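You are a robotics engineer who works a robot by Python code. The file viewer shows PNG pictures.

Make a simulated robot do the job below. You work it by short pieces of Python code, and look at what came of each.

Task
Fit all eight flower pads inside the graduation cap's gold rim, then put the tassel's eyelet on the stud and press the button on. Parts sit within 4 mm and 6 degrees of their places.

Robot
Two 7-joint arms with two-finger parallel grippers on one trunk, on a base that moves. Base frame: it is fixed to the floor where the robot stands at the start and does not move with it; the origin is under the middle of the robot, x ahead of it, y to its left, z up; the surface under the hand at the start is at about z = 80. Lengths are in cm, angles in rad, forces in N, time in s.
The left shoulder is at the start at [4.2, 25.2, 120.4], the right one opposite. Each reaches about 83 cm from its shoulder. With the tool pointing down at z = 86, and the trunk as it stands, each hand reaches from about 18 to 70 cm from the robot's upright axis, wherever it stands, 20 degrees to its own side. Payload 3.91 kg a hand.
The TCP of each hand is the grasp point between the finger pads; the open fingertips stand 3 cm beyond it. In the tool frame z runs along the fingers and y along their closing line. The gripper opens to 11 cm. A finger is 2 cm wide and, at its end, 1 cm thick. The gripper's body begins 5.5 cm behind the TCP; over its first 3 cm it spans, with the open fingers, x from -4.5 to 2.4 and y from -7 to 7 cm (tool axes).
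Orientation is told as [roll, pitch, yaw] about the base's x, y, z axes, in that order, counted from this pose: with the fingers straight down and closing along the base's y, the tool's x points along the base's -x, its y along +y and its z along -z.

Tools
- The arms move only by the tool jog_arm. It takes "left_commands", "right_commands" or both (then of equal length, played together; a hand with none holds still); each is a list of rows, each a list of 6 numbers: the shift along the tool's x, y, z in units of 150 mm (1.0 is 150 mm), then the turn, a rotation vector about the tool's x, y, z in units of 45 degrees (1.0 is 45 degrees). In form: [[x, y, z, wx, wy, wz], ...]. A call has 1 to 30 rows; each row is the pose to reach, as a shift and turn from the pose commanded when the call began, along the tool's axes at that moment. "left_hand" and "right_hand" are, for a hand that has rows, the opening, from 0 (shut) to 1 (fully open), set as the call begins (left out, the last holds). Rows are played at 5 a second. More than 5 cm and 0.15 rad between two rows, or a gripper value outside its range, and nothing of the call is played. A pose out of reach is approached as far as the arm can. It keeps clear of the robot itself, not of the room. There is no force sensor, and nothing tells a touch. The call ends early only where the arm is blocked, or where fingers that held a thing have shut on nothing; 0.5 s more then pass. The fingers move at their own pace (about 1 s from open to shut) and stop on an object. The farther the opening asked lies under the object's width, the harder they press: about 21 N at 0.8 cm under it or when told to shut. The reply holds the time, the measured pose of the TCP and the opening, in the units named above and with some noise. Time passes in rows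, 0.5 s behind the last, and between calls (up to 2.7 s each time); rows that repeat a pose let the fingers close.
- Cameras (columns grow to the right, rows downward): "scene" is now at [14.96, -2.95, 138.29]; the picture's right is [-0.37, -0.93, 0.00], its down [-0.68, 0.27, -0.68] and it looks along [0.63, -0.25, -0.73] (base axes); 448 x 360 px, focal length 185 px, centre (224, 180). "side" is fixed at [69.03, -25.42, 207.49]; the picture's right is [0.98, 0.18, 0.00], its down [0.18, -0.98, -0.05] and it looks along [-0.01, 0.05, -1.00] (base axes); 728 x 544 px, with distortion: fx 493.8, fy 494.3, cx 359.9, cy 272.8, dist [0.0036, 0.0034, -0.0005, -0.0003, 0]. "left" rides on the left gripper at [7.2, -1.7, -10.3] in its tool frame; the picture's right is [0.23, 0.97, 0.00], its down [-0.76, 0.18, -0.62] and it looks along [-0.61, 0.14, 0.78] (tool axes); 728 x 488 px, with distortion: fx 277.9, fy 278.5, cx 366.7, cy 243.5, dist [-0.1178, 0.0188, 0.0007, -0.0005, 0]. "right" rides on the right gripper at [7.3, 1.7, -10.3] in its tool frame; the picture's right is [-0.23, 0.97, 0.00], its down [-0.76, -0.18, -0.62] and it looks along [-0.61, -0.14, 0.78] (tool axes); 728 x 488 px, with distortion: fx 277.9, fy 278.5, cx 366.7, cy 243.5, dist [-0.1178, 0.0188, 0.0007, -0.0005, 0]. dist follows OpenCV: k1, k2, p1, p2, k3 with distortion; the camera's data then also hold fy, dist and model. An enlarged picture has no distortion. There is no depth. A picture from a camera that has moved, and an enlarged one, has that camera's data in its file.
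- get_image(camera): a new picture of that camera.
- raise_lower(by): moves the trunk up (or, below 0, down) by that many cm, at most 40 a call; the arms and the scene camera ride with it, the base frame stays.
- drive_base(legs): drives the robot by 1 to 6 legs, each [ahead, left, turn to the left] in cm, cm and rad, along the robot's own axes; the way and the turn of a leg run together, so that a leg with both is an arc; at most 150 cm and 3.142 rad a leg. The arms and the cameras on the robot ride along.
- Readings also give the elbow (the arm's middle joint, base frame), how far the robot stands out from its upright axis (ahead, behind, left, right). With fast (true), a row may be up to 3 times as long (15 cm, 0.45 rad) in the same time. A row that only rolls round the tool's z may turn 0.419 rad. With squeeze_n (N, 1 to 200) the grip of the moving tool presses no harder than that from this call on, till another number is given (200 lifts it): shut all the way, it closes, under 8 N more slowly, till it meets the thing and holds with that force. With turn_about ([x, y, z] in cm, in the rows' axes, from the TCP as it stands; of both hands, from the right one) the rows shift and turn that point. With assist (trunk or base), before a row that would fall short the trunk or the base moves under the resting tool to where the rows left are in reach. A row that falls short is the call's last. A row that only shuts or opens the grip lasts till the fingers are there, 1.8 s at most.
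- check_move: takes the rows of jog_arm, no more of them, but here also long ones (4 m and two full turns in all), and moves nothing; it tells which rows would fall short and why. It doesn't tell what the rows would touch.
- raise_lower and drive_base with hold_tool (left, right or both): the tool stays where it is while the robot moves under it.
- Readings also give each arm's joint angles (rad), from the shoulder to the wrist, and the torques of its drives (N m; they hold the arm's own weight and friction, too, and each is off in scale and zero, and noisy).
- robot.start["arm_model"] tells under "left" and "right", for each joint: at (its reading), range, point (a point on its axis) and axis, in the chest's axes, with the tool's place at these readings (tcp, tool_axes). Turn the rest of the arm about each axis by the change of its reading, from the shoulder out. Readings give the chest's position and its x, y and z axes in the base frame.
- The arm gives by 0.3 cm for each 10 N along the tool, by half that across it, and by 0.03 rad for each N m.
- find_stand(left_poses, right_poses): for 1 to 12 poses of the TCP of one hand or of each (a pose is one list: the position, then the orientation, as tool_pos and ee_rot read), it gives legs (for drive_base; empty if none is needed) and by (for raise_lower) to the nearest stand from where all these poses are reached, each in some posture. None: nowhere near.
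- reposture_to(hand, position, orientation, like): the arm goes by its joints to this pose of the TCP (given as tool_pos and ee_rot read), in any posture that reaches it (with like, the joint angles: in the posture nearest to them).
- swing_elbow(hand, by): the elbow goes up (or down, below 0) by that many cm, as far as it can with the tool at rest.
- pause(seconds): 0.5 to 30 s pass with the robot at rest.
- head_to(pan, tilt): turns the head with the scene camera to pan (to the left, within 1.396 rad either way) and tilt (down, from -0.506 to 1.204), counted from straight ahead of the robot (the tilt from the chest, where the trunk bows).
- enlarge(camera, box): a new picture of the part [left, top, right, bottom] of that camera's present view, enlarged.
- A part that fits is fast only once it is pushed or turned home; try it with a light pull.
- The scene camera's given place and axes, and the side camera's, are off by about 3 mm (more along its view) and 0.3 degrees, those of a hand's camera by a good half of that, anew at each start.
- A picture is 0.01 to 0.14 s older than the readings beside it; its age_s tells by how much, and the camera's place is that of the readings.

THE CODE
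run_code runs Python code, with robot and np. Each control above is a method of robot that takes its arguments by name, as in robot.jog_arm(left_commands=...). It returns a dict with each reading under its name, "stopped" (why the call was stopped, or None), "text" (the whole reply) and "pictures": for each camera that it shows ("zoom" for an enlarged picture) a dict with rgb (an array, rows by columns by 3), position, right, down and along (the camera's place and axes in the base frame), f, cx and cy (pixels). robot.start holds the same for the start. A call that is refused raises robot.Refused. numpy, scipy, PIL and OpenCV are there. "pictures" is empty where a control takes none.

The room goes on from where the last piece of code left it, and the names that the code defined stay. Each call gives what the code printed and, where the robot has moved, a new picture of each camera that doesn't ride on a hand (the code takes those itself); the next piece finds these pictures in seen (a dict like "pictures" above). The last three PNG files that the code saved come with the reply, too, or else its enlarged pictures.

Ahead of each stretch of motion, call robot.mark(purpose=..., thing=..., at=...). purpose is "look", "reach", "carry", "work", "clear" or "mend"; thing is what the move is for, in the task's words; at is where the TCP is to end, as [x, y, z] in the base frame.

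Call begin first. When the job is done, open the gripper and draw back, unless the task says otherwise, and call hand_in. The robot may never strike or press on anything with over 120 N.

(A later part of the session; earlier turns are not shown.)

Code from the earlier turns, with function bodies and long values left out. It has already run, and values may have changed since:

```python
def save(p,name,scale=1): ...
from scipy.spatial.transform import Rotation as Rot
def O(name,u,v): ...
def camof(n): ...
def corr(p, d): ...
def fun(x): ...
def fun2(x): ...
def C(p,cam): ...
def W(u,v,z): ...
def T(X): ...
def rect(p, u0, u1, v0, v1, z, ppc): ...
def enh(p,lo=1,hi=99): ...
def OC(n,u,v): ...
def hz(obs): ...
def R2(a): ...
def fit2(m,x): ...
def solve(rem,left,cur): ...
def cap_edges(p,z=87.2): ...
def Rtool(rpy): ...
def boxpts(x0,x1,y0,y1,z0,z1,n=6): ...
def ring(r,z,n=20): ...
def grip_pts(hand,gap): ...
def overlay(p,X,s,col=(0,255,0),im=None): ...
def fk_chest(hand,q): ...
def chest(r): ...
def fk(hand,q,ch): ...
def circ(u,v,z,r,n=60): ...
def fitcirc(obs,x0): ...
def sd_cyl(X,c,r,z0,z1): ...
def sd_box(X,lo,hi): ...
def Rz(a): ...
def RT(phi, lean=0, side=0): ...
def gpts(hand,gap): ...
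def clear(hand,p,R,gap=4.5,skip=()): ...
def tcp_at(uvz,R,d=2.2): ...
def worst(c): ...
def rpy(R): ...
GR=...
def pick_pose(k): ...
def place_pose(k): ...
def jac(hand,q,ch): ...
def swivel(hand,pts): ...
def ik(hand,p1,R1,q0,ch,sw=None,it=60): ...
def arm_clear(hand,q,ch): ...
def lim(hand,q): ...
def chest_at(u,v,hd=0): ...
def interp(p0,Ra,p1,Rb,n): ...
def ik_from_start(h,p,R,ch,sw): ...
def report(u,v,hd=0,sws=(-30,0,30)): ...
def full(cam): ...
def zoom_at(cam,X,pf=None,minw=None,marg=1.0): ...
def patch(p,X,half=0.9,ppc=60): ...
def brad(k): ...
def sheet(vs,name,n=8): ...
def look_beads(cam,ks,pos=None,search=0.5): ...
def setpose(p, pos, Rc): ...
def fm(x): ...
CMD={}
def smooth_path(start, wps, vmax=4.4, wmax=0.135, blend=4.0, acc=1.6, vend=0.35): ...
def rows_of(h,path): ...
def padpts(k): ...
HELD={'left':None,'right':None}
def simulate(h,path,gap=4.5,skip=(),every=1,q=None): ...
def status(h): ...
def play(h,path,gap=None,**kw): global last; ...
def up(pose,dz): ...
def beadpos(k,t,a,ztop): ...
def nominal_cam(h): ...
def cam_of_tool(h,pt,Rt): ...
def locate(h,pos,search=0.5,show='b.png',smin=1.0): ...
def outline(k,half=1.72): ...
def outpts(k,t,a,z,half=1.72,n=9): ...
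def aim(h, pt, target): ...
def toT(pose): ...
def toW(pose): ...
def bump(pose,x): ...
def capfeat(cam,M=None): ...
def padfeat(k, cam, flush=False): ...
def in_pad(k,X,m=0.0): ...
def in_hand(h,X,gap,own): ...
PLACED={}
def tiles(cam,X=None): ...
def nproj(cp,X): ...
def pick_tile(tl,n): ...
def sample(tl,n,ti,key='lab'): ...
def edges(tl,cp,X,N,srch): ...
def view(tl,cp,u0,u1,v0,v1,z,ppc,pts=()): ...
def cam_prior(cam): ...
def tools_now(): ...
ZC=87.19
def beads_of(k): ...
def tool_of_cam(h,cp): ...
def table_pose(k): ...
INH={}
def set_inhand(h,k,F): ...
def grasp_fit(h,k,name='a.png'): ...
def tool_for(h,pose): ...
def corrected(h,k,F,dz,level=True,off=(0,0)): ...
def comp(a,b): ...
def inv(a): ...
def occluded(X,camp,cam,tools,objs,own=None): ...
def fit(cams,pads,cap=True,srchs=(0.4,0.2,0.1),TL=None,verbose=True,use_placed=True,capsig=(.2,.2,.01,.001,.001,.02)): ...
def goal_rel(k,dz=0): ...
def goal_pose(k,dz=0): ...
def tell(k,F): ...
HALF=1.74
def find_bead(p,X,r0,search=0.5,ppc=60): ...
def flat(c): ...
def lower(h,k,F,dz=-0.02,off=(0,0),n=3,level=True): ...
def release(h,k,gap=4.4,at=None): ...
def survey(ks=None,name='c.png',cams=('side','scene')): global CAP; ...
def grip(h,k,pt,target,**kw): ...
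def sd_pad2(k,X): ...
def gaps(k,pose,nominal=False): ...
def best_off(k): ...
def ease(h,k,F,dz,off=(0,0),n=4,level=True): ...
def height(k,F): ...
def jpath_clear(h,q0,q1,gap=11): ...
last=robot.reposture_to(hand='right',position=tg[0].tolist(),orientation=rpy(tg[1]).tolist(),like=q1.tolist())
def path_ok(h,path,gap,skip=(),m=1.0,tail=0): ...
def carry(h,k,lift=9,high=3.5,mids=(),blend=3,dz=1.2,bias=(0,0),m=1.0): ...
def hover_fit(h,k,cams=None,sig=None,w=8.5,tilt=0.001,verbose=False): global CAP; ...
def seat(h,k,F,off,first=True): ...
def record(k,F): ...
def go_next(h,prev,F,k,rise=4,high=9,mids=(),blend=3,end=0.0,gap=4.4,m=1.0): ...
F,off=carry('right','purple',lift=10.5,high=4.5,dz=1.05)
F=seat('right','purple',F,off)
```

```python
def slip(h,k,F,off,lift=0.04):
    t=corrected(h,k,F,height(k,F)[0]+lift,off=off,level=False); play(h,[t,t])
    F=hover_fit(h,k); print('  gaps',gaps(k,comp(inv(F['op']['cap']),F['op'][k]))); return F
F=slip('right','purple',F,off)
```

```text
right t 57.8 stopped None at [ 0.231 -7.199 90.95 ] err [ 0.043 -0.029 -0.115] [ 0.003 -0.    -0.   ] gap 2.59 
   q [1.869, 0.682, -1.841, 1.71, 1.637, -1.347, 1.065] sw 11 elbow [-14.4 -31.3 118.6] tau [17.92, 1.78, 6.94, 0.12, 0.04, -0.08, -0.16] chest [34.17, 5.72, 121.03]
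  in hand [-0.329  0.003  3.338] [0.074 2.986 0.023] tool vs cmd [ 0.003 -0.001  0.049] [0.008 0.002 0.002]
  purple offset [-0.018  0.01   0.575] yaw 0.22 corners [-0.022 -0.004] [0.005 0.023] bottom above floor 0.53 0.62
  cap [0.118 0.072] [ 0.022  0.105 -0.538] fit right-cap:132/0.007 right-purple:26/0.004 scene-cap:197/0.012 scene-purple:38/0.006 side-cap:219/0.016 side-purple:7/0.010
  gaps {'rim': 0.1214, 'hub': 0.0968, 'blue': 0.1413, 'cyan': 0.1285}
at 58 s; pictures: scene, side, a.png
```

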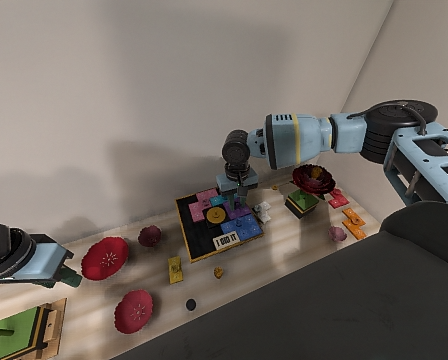

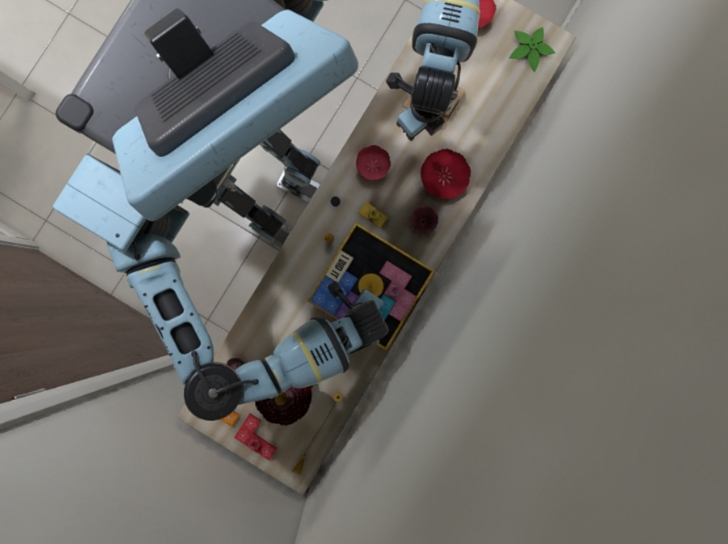

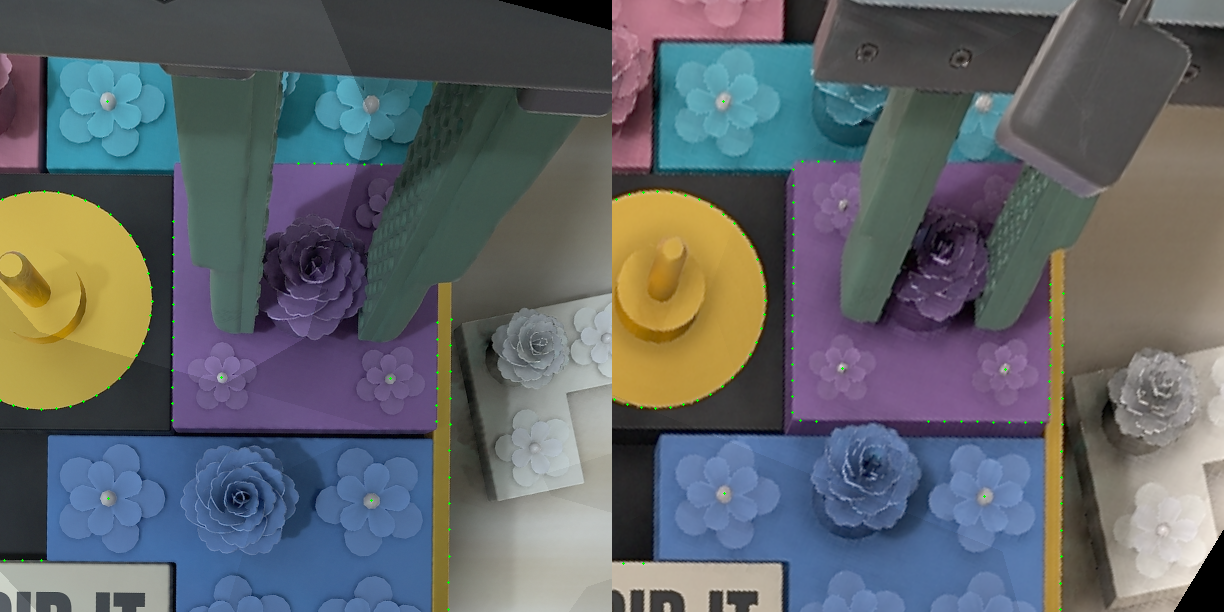

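```python
F=ease('right','purple',F,0.0,off=off,n=3,level=False)
hold=HELD['right']; HELD['right']=None; record('purple',F); c=CMD['right']
for phi,lean in[(-80,0),(-80,5),(-90,6),(-100,6),(-90,10)]:
    GR['white']=('right',phi,lean); pk=pick_pose('white'); path=smooth_path(c,[up(c,4),up(pk,10),pk],blend=3); print(phi,lean,end=' '); path_ok('right',path[2:],4.4)
```

```text
right t 58.7 stopped None at [ 0.203 -7.125 90.45 ] err [ 0.018  0.056 -0.042] [0.004 0.002 0.004] gap 2.59 
   q [1.871, 0.675, -1.868, 1.705, 1.642, -1.323, 1.063] sw 12 elbow [-14.4 -31.3 118.8] tau [17.87, 0.77, 6.76, -0.45, -0.03, -0.26, -0.12] chest [34.13, 5.6, 121.16]
  in hand [-0.328 -0.006  3.343] [0.065 2.982 0.032] tool vs cmd [-0.097  0.052  0.08 ] [0.008 0.003 0.004]
  purple offset [-0.125  0.04   0.028] yaw -0.15 corners [-0.123  0.026] [-0.104  0.044] bottom above floor -0.04 0.1
  cap [0.118 0.074] [ 0.016  0.104 -0.549] fit right-cap:131/0.007 right-purple:24/0.006 scene-cap:197/0.012 scene-purple:21/0.033 side-cap:218/0.016 side-purple:6/0.021
  gaps {'rim': 0.1511, 'hub': 0.0767, 'blue': 0.0407, 'cyan': 0.2366}
-80 0 rows 14 hand roses 1.9 arm flower 2.8 held - j3 0.60 sw 16 every row is in reach
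-80 5 rows 14 hand roses 1.9 arm flower 3.8 held - j3 0.58 sw 17 every row is in reach
-90 6 rows 15 hand roses 1.9 arm flower 4.1 held - j7 0.42 sw 17 every row is in reach
-100 6 rows 17 hand roses 1.8 arm flower 4.1 held - j7 0.27 sw 17 every row is in reach
-90 10 rows 15 hand roses 1.8 arm flower 4.9 held - j7 0.38 sw 18 every row is in reach
at 59 s; pictures: scene, side, a.png
```

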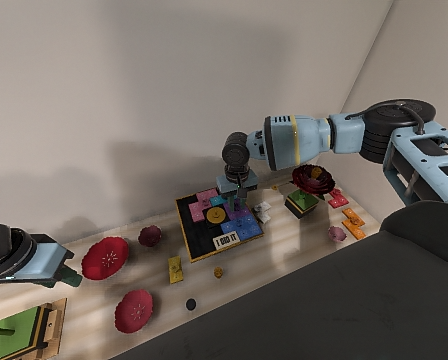

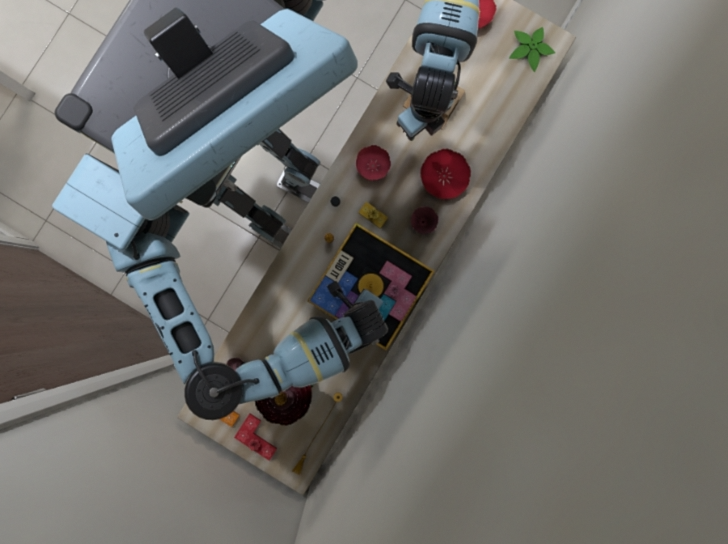

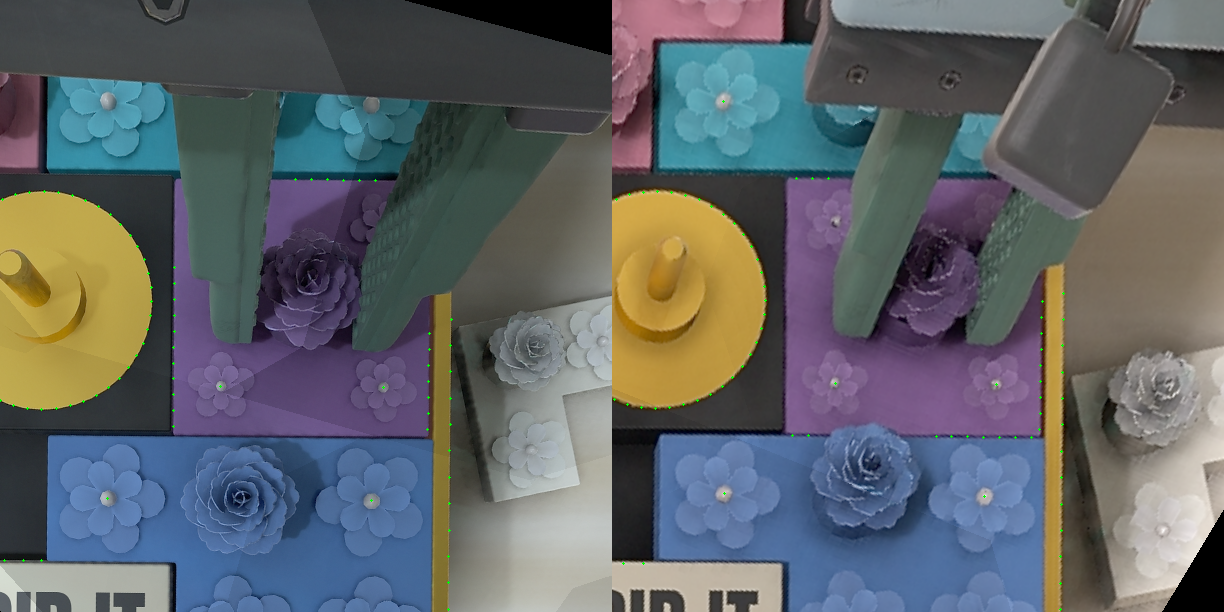

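```python
GR['white']=('right',-80,5)
pk,pt=go_next('right','purple',F,'white',high=10)
```

```text
rows 14 hand roses 1.9 arm flower 3.8 held - j3 0.58 sw 17 every row is in reach
right t 59.2 stopped None at [ 0.206 -7.134 90.46 ] err [ 0.022  0.046 -0.032] [0.003 0.002 0.004] gap 4.37 
   q [1.871, 0.675, -1.868, 1.705, 1.642, -1.325, 1.063] sw 12 elbow [-14.4 -31.3 118.8] tau [17.99, 0.68, 6.72, -0.09, -0.07, -0.09, -0.14] chest [34.13, 5.58, 121.16]
right t 62.9 stopped None at [  0.262 -15.869  84.31 ] err [0.057 0.045 0.175] [-0.003 -0.     0.001] gap 4.37 
   q [1.815, 0.829, -1.977, 1.759, 1.342, -1.185, 2.4] sw 16 elbow [-17.6 -35.6 116.9] tau [17.04, 1.92, 6.49, 0.82, -0.29, -0.04, -0.12] chest [34.34, 5.65, 121.06]
  right [-0.047  0.032 -0.066  0.003 -0.    -0.   ] white:48/0.006 wh_b2:2/0.014
  white at [  0.24  -16.104  80.82 ] yaw 11.63 normal [0. 0.] sd [0.02  0.02  0.01  0.002 0.002 0.004]
  tool off the grasp [0.052 0.114 0.079]
at 63 s; pictures: scene, side, b.png
```

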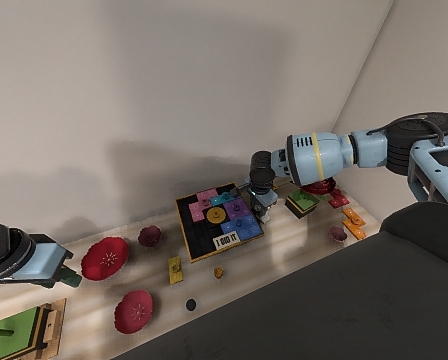

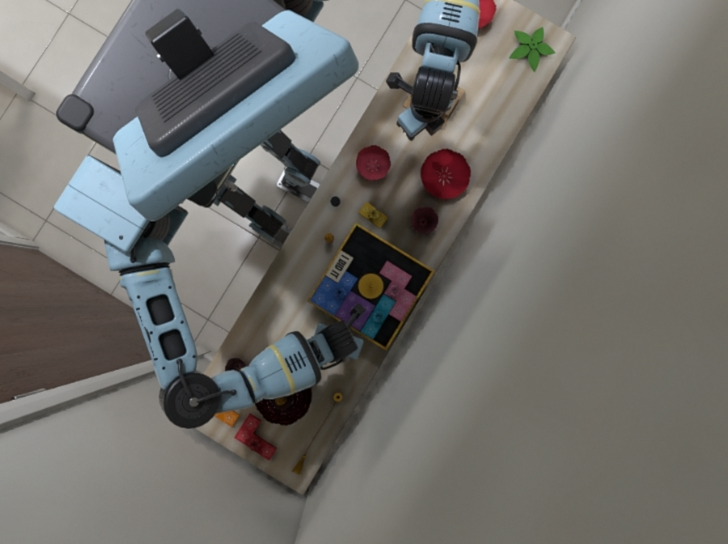

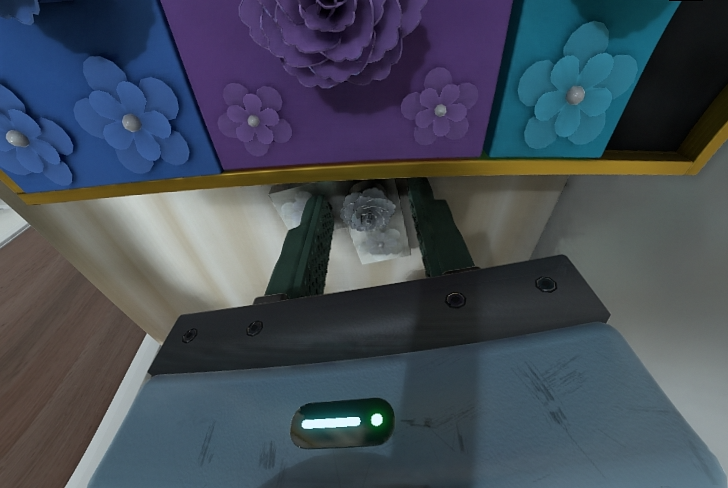

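```python
play('right',[CMD['right']],gap=1.3,squeeze_n=15); F=grasp_fit('right','white','b.png')
assert last['right_finger_gap']>2.3
F,off=carry('right','white',lift=12,high=4.5,dz=1.1,bias=(0.25,-0.03))
```

```text
right t 63.8 stopped None at [  0.262 -15.869  84.32 ] err [0.057 0.045 0.185] [-0.002  0.002  0.001] gap 2.55 
   q [1.815, 0.829, -1.977, 1.759, 1.342, -1.187, 2.4] sw 16 elbow [-17.6 -35.6 116.9] tau [16.68, 0.98, 6.28, 0.5, -0.26, -0.09, -0.08] chest [34.35, 5.65, 121.06]
  right [-0.041  0.012 -0.028  0.004  0.001 -0.   ] white:38/0.011 wh_b2:2/0.005
  white at [  0.267 -16.111  80.821] yaw 11.79 normal [-0.     0.004] sd [0.081 0.079 0.02  0.003 0.004 0.006]
  in hand [-0.004 -0.032  3.446] [-2.212 -2.148  0.091] tool vs cmd [0.042 0.103 0.119] [0.001 0.    0.002]
white aim [-0.02  0.02] {'rim': 0.105, 'plaque': 0.14}
rows 17 hand cap 3.0 arm flower 4.4 held roses 2.5 j4 0.44 sw 12 every row is in reach
right t 67.6 stopped None at [-8.757  9.109 91.77 ] err [ 0.095 -0.084  0.046] [ 0.001 -0.     0.001] gap 2.55 
   q [1.916, 0.318, -1.887, 2.0, 1.363, -1.297, 1.761] sw 11 elbow [ -9.6 -20.4 119.7] tau [16.36, 0.51, 6.15, 0.05, -0.34, 0.04, -0.11] chest [34.36, 5.65, 121.04]
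  in hand [-0.001  0.015  3.366] [-2.196 -2.153  0.1  ] tool vs cmd [ 0.034 -0.039  0.035] [0.    0.001 0.001]
  white offset [0.255 0.019 1.206] yaw -0.51 corners [ 0.2   -0.029] [0.263 0.034] bottom above floor 1.15 1.23
  cap [0.123 0.064] [ 0.057 -0.005 -0.51 ] fit right-cap:58/0.006 right-white:53/0.002 scene-cap:34/0.007 scene-white:26/0.004 side-cap:173/0.015 side-white:16/0.008
  gaps {'rim': 0.0913, 'plaque': 0.1258}
at 68 s; pictures: scene, side, b.png, a.png
```

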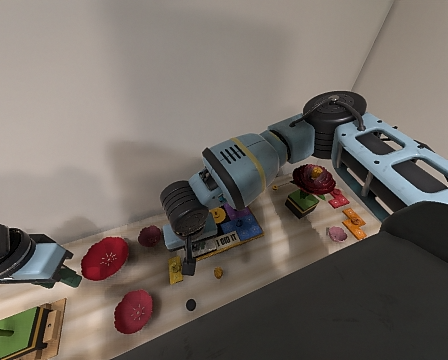

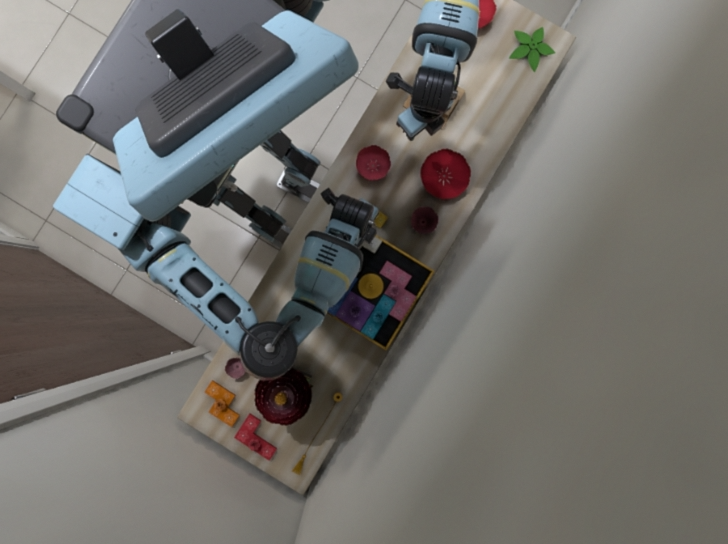

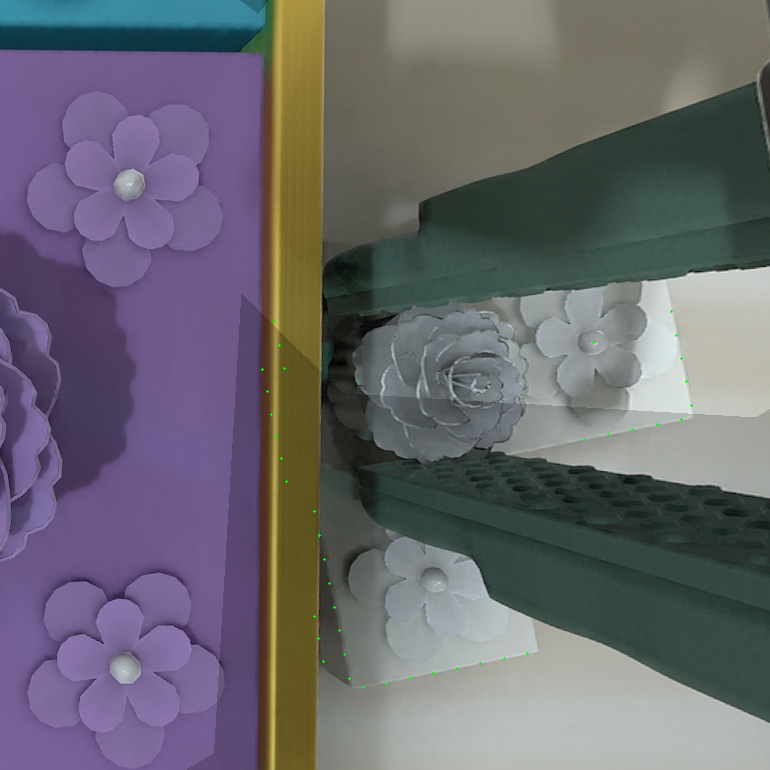

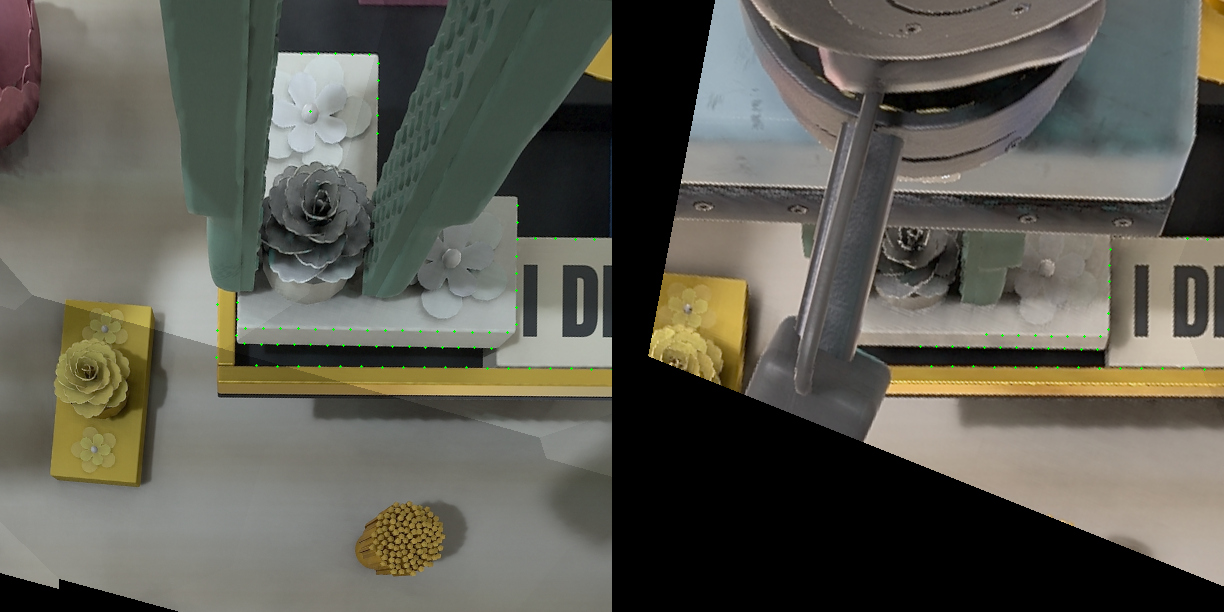

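```python
F=ease('right','white',F,0.55,off=(0.2,0.0),n=4,level=False); hh,tl=height('white',F)
if hh<0.68 and tl<0.02: F=ease('right','white',F,0.0,off=(-0.06,0.03),n=3,level=False)
```

```text
right t 68.6 stopped None at [-8.815  9.205 91.01 ] err [ 0.092  0.03  -0.049] [ 0.001 -0.001 -0.001] gap 2.55 
   q [1.904, 0.316, -1.895, 1.997, 1.347, -1.29, 1.758] sw 11 elbow [ -9.8 -20.2 119.4] tau [16.75, 0.59, 6.84, 0.26, -0.37, 0.03, -0.11] chest [34.36, 5.65, 121.03]
  in hand [-0.014  0.008  3.396] [-2.198 -2.153  0.096] tool vs cmd [-0.005 -0.031  0.015] [-0.     0.     0.001]
  white offset [ 0.175 -0.003  0.492] yaw 0.04 corners [ 0.168 -0.006] [ 0.174 -0.001] bottom above floor 0.45 0.52
  cap [0.123 0.065] [ 0.055 -0.004 -0.526] fit right-cap:41/0.008 right-white:34/0.002 scene-cap:24/0.031 scene-white:14/0.004 side-cap:173/0.015 side-white:3/0.025
  gaps {'rim': 0.1259, 'plaque': 0.114}
right t 69.6 stopped None at [-9.275  9.231 90.44 ] err [-0.133  0.021 -0.119] [ 0.001 -0.001 -0.   ] gap 2.55 
   q [1.901, 0.305, -1.916, 1.995, 1.339, -1.271, 1.77] sw 12 elbow [ -9.3 -19.8 119.5] tau [15.88, 0.81, 6.58, 0.7, -0.34, 0.06, -0.09] chest [34.15, 5.58, 121.08]
  in hand [0.081 0.005 3.375] [-2.214 -2.159  0.08 ] tool vs cmd [-0.033  0.026  0.017] [-0.001  0.001  0.   ]
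  white offset [-0.148  0.054  0.007] yaw 0.20 corners [-0.146  0.048] [-0.121  0.073] bottom above floor -0.01 0.06
  cap [0.088 0.098] [ 0.065 -0.014 -0.502] fit right-cap:33/0.005 right-white:34/0.005 scene-cap:24/0.015 scene-white:12/0.034 side-cap:173/0.014 side-white:3/0.019
  gaps {'rim': -0.0208, 'plaque': 0.1676}
at 70 s; pictures: scene, side, a.png
```

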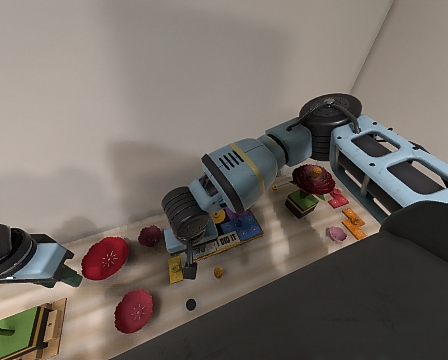

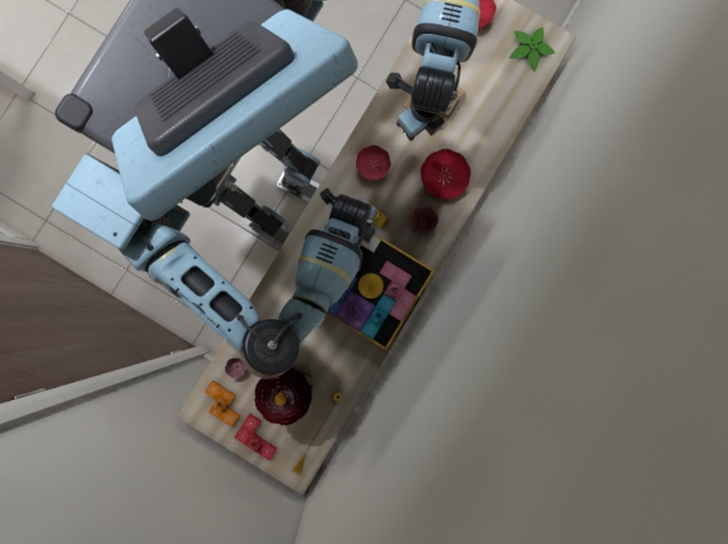

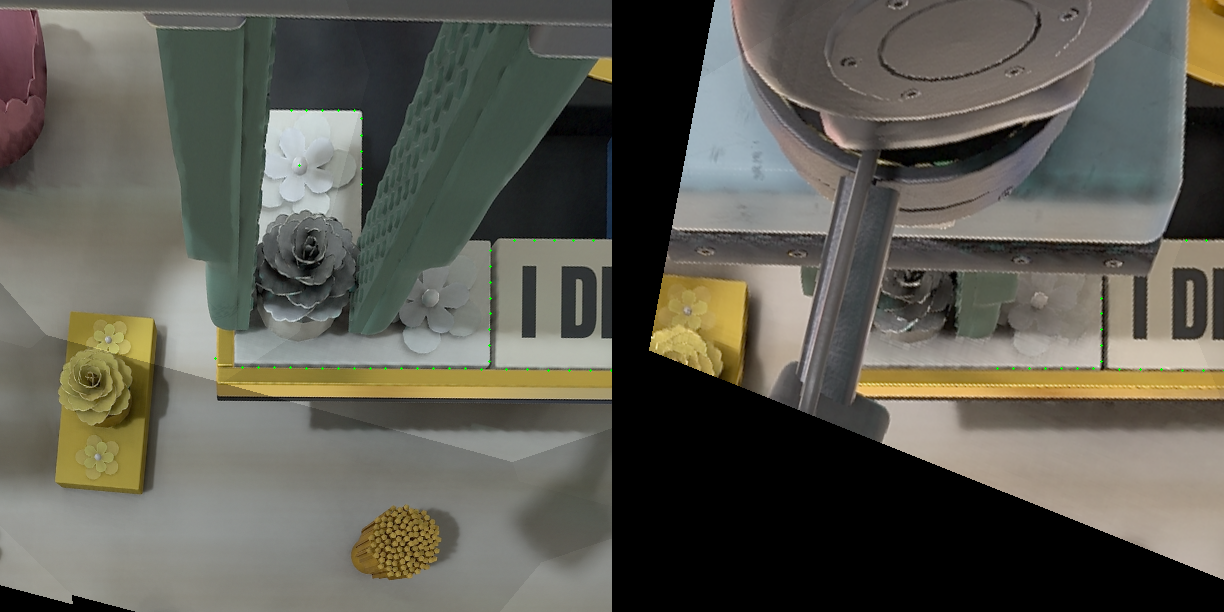

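```python
GR['yellow']=('right',85,13)
pk,pt=go_next('right','white',F,'yellow',high=10)
```

```text
rows 15 hand roses 1.8 arm roses 10.8 held - j4 0.48 sw 12 every row is in reach
right t 70.2 stopped None at [-9.288  9.237 90.44 ] err [-0.146  0.027 -0.119] [ 0.001 -0.001 -0.   ] gap 4.37 
   q [1.901, 0.305, -1.916, 1.995, 1.339, -1.271, 1.77] sw 12 elbow [ -9.3 -19.8 119.5] tau [16.45, 1.0, 6.42, 0.2, -0.22, 0.0, -0.14] chest [34.15, 5.59, 121.08]
right t 73.9 stopped None at [-8.974 15.734 84.05 ] err [-0.082 -0.077 -0.106] [0.003 0.002 0.002] gap 4.37 
   q [1.775, 0.209, -1.983, 1.806, 1.281, -0.956, 0.209] sw 11 elbow [ -9.4 -17.  114.9] tau [16.56, -0.13, 6.19, 1.17, -0.34, 0.26, -0.14] chest [34.23, 5.57, 120.98]
Traceback (most recent call last):
  File "code64", line 3, in <module>
    pk,pt=go_next('right','white',F,'yellow',high=10)
          ~~~~~~~^^^^^^^^^^^^^^^^^^^^^^^^^^^^^^^^^^^^
  File "code56", line 11, in go_next
    Fg=fit([h],{k:(table_pose(k),[.02,.02,.01,.002,.002,.005],False)},cap=False); tp=tool_of_cam(h,Fg['cp'][h]); print('  tool off the grasp',tp[0]-T(pk[0])); save(full(h),'b.png')
  File "code38", line 48, in fit
    r=np.concatenate(res(x)); J=np.stack([(np.concatenate(res(x+np.eye(len(x))[i]*sig[i]*1e-3))-r)/1e-3 for i in range(len(x))],1)
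ValueError: need at least one array to concatenate
at 74 s; pictures: scene, side, 916_zoom.png, 917_zoom.png, 918_zoom.png
```

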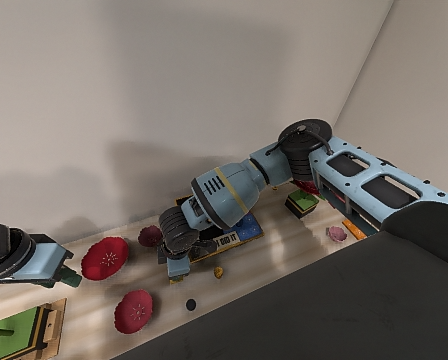

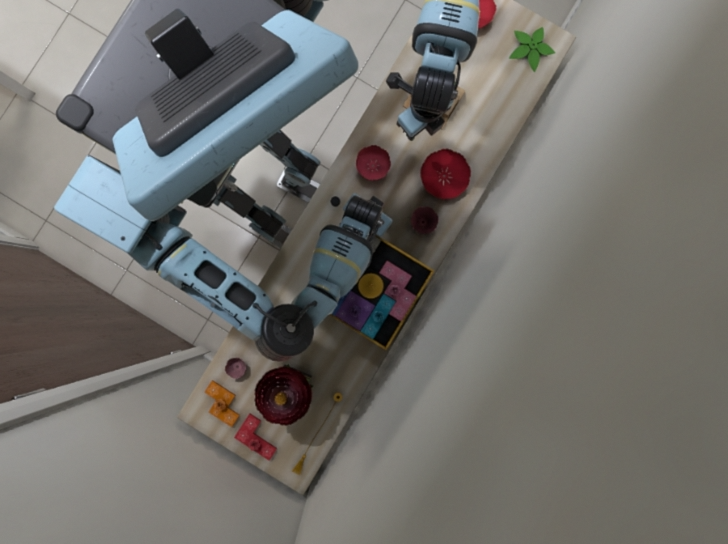

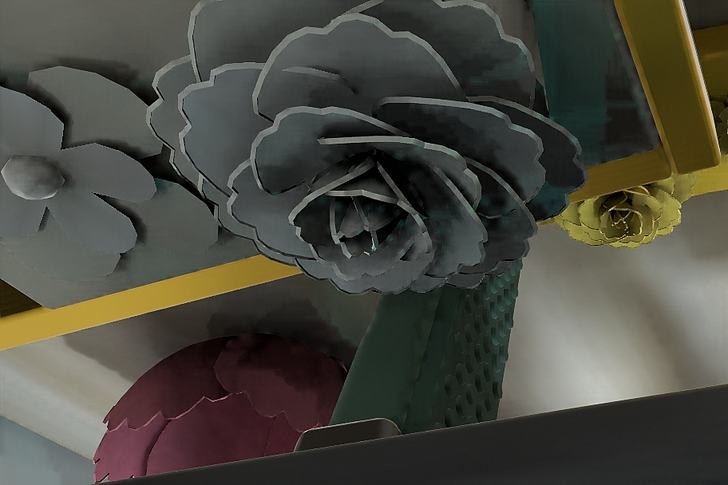

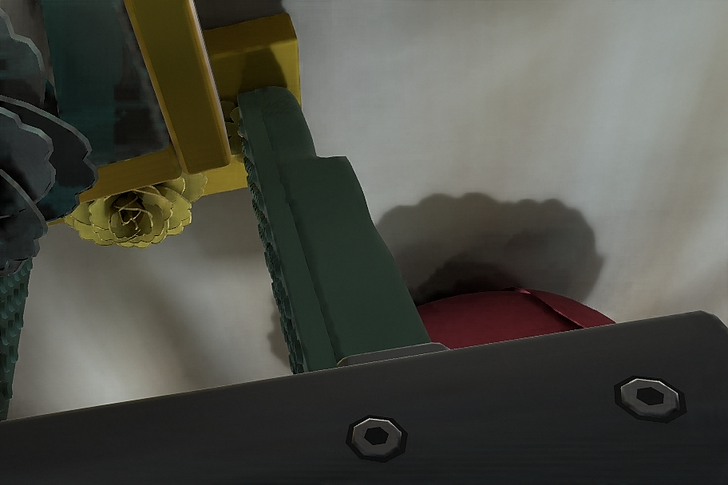

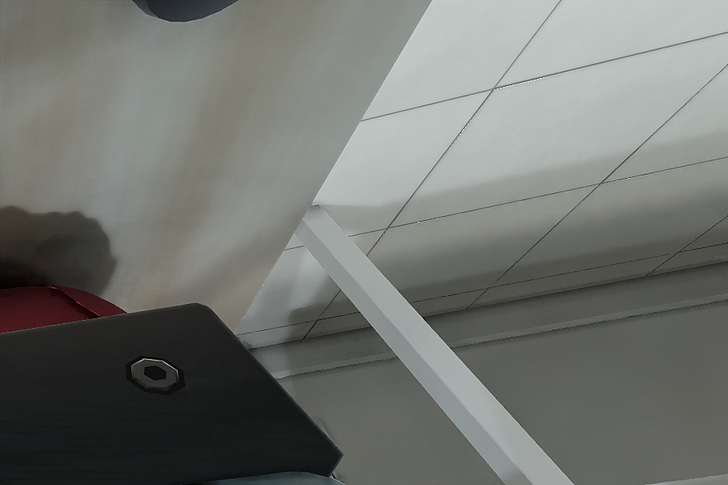

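```python
play('right',[CMD['right']],gap=1.3,squeeze_n=15); assert last['right_finger_gap']>2.3
tp=toT(nominal_cam('right')[1:]); ih=comp(inv(tp),table_pose('yellow')); print(ih[0]); ih[0][1]=0; INH['right']=ih
X=padpts('yellow'); HELD['right']=np.r_[np.c_[X,np.full(len(X),-0.8)],np.c_[X,np.zeros(len(X))]]@ih[1].T+ih[0]
F,off=carry('right','yellow',lift=12,high=4.5,dz=1.2,bias=(0.1,0))
```

```text
right t 75.1 stopped None at [-9.012 15.72  84.05 ] err [-0.119 -0.091 -0.106] [ 0.005 -0.003  0.002] gap 2.55 
   q [1.773, 0.211, -1.983, 1.808, 1.276, -0.955, 0.209] sw 11 elbow [ -9.4 -17.  114.9] tau [16.3, 1.01, 5.4, 0.51, -0.38, -0.02, -0.09] chest [34.21, 5.59, 120.98]
[ 0.166 -0.09   3.332]
yellow aim [ 0.02 -0.02] {'rim': 0.105, 'cyan': 0.127, 'pink': 0.2284}
rows 18 hand roses 1.9 arm back 8.4 held roses 2.6 j4 0.55 sw 15 every row is in reach
right t 79.2 stopped None at [ 8.506 -7.064 91.64 ] err [-0.03   0.136 -0.03 ] [ 0.001 -0.001  0.002] gap 2.55 
   q [1.939, 0.642, -1.923, 1.669, 1.346, -1.124, 1.105] sw 15 elbow [-13.9 -30.6 120.4] tau [18.57, 1.55, 6.62, -0.15, -0.46, 0.09, -0.1] chest [34.3, 5.6, 121.02]
  in hand [0.185 0.011 3.253] [ 2.104 -2.099 -0.26 ] tool vs cmd [-0.125  0.079  0.131] [ 0.003 -0.002  0.003]
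  yellow offset [-0.037  0.079  1.426] yaw 0.40 corners [-0.06   0.061] [-0.011  0.086] bottom above floor 1.4 1.46
  cap [0.087 0.101] [ 0.01   0.118 -0.505] fit right-cap:82/0.009 right-yellow:33/0.003 scene-cap:172/0.012 scene-yellow:16/0.008 side-cap:177/0.012
  gaps {'rim': 0.1359, 'cyan': 0.0483, 'pink': 0.1236}
at 79 s; pictures: scene, side, a.png
```

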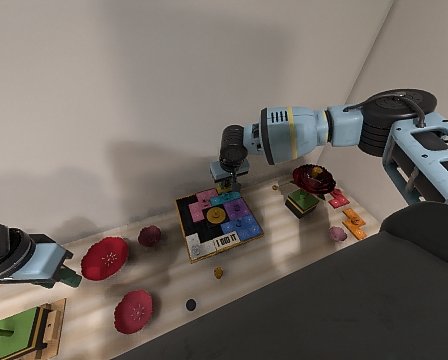

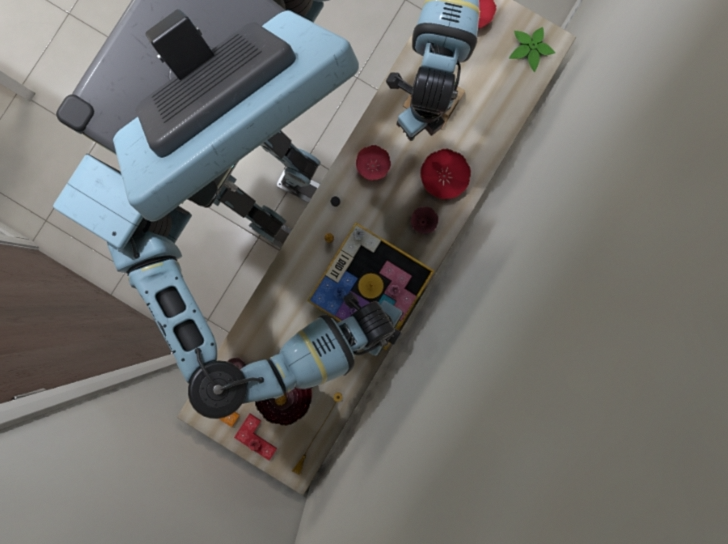

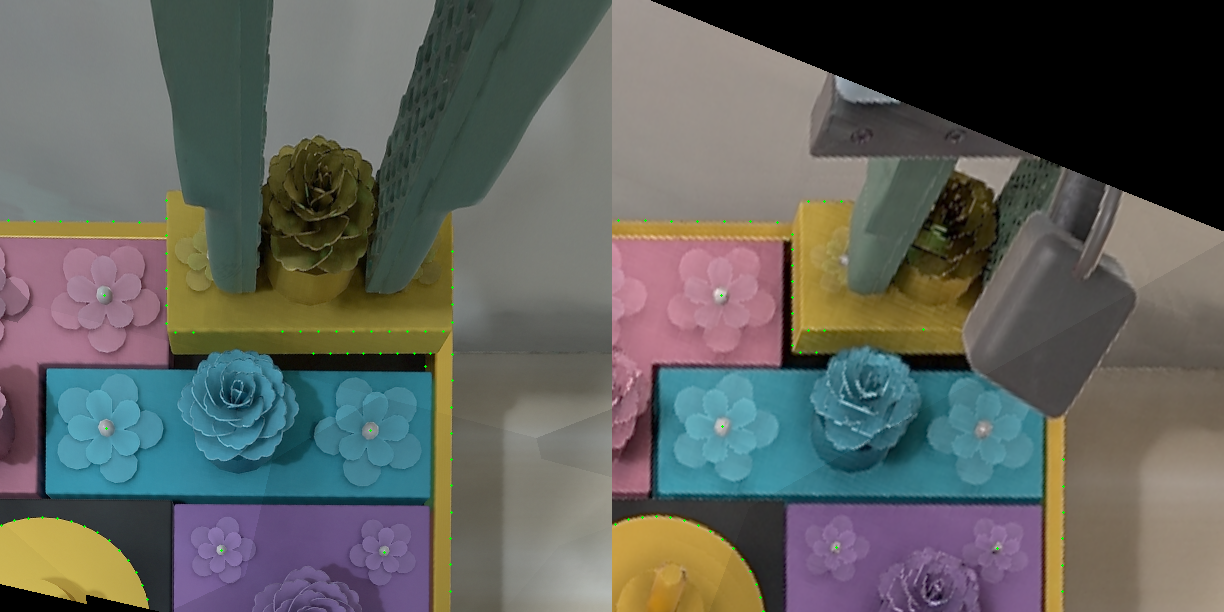

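```python
off=np.array([0.0,0.05]); F=seat('right','yellow',F,off)
```

```text
right t 80.2 stopped None at [ 8.512 -7.329 91.18 ] err [-0.058 -0.105 -0.005] [ 0.    -0.002  0.   ] gap 2.55 
   q [1.934, 0.635, -1.943, 1.656, 1.344, -1.105, 1.114] sw 16 elbow [-13.6 -29.9 120.2] tau [19.35, 0.64, 7.24, -0.27, -0.39, 0.09, -0.01] chest [34.16, 5.61, 120.98]
  in hand [0.256 0.001 3.091] [ 2.116 -2.104 -0.277] tool vs cmd [-0.117 -0.018  0.025] [ 0.002 -0.002  0.001]
  yellow offset [-0.104 -0.063  0.976] yaw -0.40 corners [-0.125 -0.097] [-0.076 -0.07 ] bottom above floor 0.88 1.07
  cap [0.088 0.101] [ 0.013  0.113 -0.497] fit right-cap:78/0.009 right-yellow:30/0.007 scene-cap:174/0.013 scene-yellow:14/0.040 side-cap:179/0.012
  gaps {'rim': 0.0309, 'cyan': -0.0158, 'pink': 0.3043}
TIGHT
at 80 s; pictures: scene, side, a.png
```

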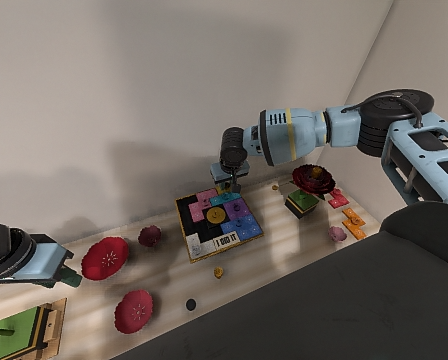

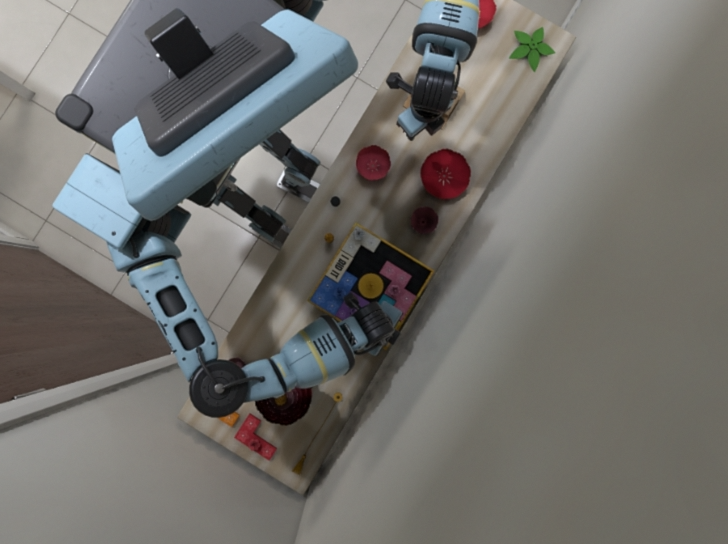

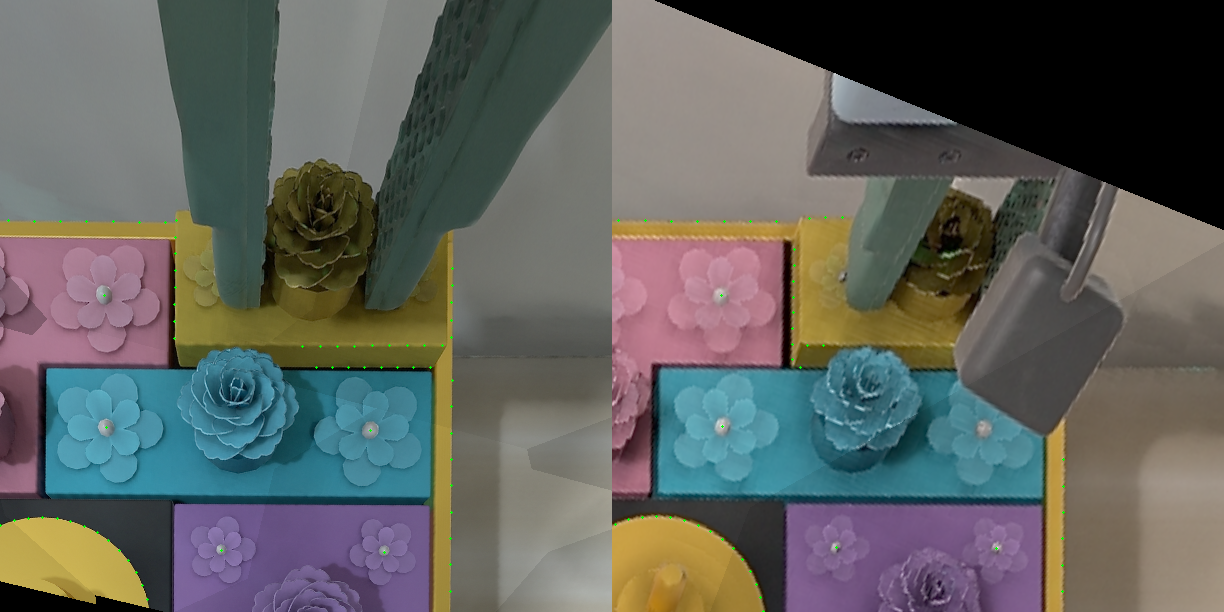

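```python
INH0=(np.array([0.185,0.011,3.253]),Rot.from_rotvec([2.104,-2.099,-0.26]).as_matrix())
def rigid(h,k,F,ih):
    INH[h]=ih; F['op'][k]=comp(tool_of_cam(h,F['cp'][h]),ih); tell(k,F); print('  gaps',gaps(k,comp(inv(F['op']['cap']),F['op'][k]))); return F
F=rigid('right','yellow',F,INH0)
def closeup(c,k,F,name,marg=0.4):
    p,R=F['op'][k]; X=np.concatenate([np.linspace(s[0],s[1],7) for s in outline(k,HALF)]); X=np.r_[np.c_[X,np.zeros(len(X))],np.c_[X,np.full(len(X),-0.8)][::3],list(beads_of(k).values())]@R.T+p
    z=zoom_at(c,W(*X.T),marg=marg,minw=30); z=setpose(z,*F['cp'][c]); z['rgb']=(255*(z['rgb']/255)**0.7); save(overlay(z,X,2 if c!='scene' else 2.5),name)
closeup('right','yellow',F,'a.png'); closeup('scene','yellow',F,'b.png')
```

```text
yellow offset [ 0.004 -0.053  0.834] yaw -0.10 corners [-0.001 -0.063] [ 0.011 -0.057] bottom above floor 0.8 0.87
  gaps {'rim': 0.0622, 'cyan': 0.1061, 'pink': 0.2714}
at 80 s; pictures: a.png, b.png
```

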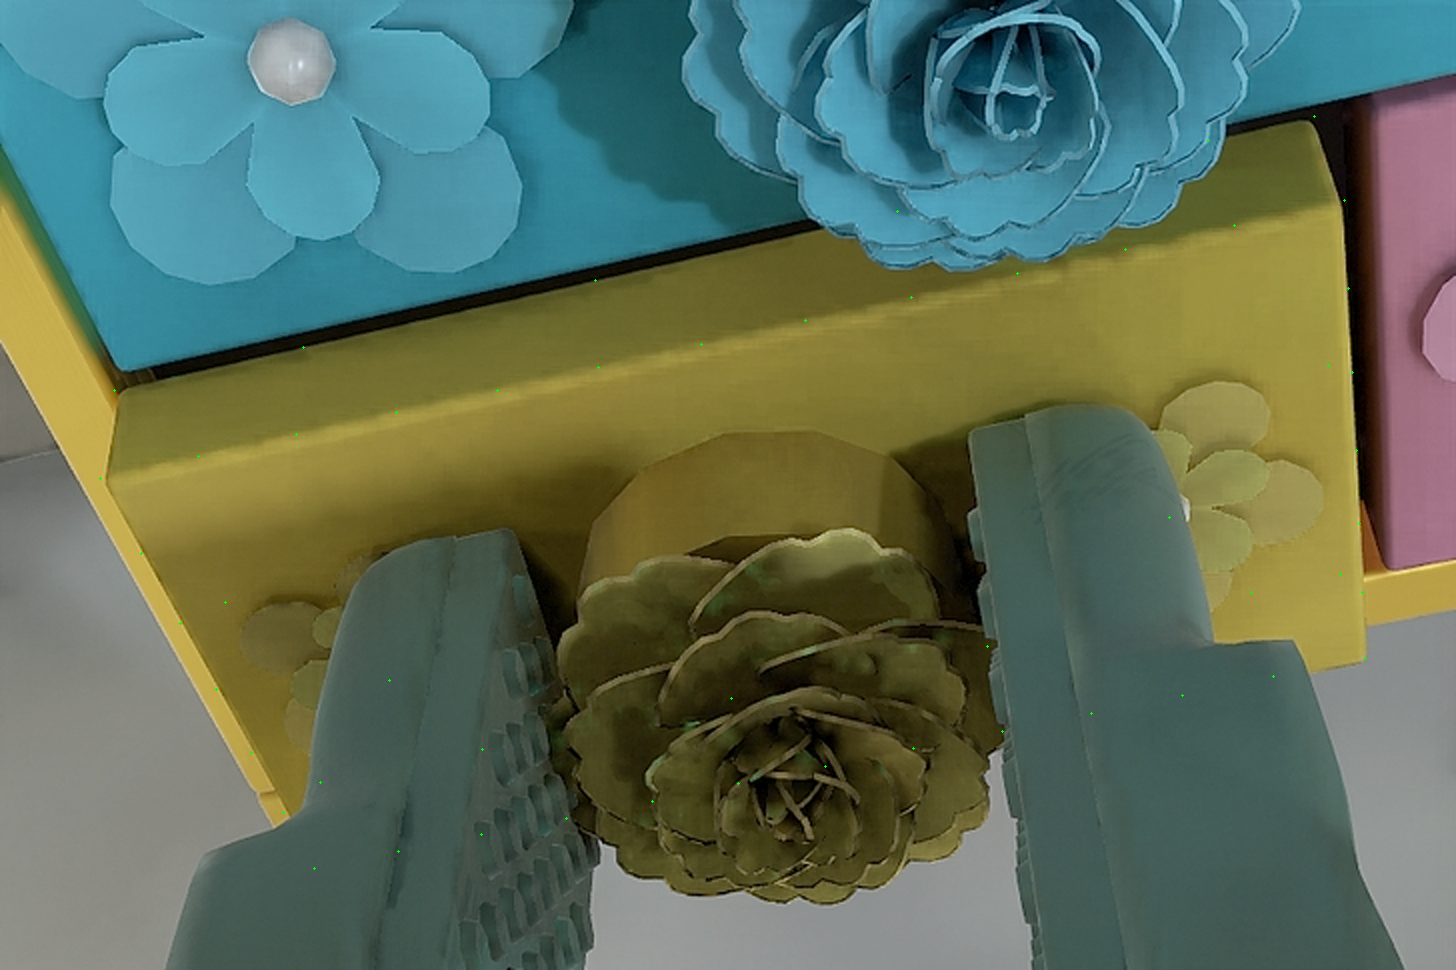

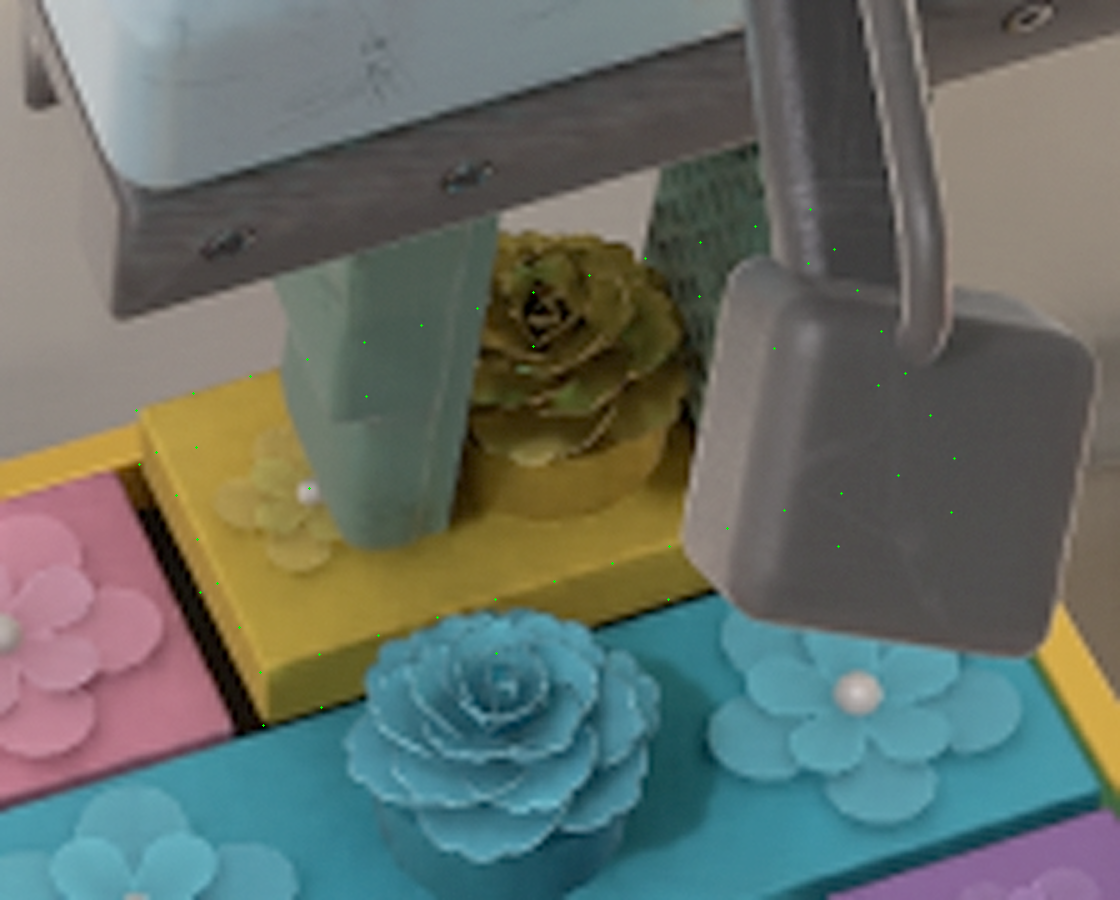

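```python
t=corrected('right','yellow',F,0.5,off=off,level=False); d=CMD['right'][0][2]-t[0][2]
play('right',[up(t,d),up(t,d*0.5),t])
F=hover_fit('right','yellow'); F=rigid('right','yellow',F,INH0); hh,tl=height('yellow',F)
if hh<0.62:
    F=ease('right','yellow',F,0.0,off=(0,0.02),n=3,level=False); F=rigid('right','yellow',F,INH0)
closeup('right','yellow',F,'a.png')
```

```text
right t 80.8 stopped None at [ 8.644 -7.032 91.08 ] err [0.079 0.091 0.208] [-0.    -0.003 -0.001] gap 2.55 
   q [1.932, 0.632, -1.941, 1.653, 1.34, -1.105, 1.117] sw 16 elbow [-13.5 -30.3 120. ] tau [17.37, 0.58, 5.57, -1.13, -0.38, 0.12, -0.06] chest [34.15, 5.62, 120.98]
  in hand [0.175 0.013 3.274] [ 2.096 -2.101 -0.253] tool vs cmd [-0.066  0.014  0.274] [ 0.002 -0.004 -0.001]
  yellow offset [0.071 0.083 0.752] yaw 0.17 corners [0.063 0.075] [0.084 0.085] bottom above floor 0.73 0.77
  cap [0.088 0.102] [ 0.004  0.121 -0.504] fit right-cap:82/0.009 right-yellow:31/0.003 scene-cap:174/0.012 scene-yellow:23/0.004 side-cap:177/0.012
  yellow offset [0.056 0.08  0.77 ] yaw -0.15 corners [0.049 0.069] [0.068 0.078] bottom above floor 0.73 0.81
  gaps {'rim': 0.0574, 'cyan': 0.1563, 'pink': 0.1405}
at 81 s; pictures: scene, side, a.png
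```

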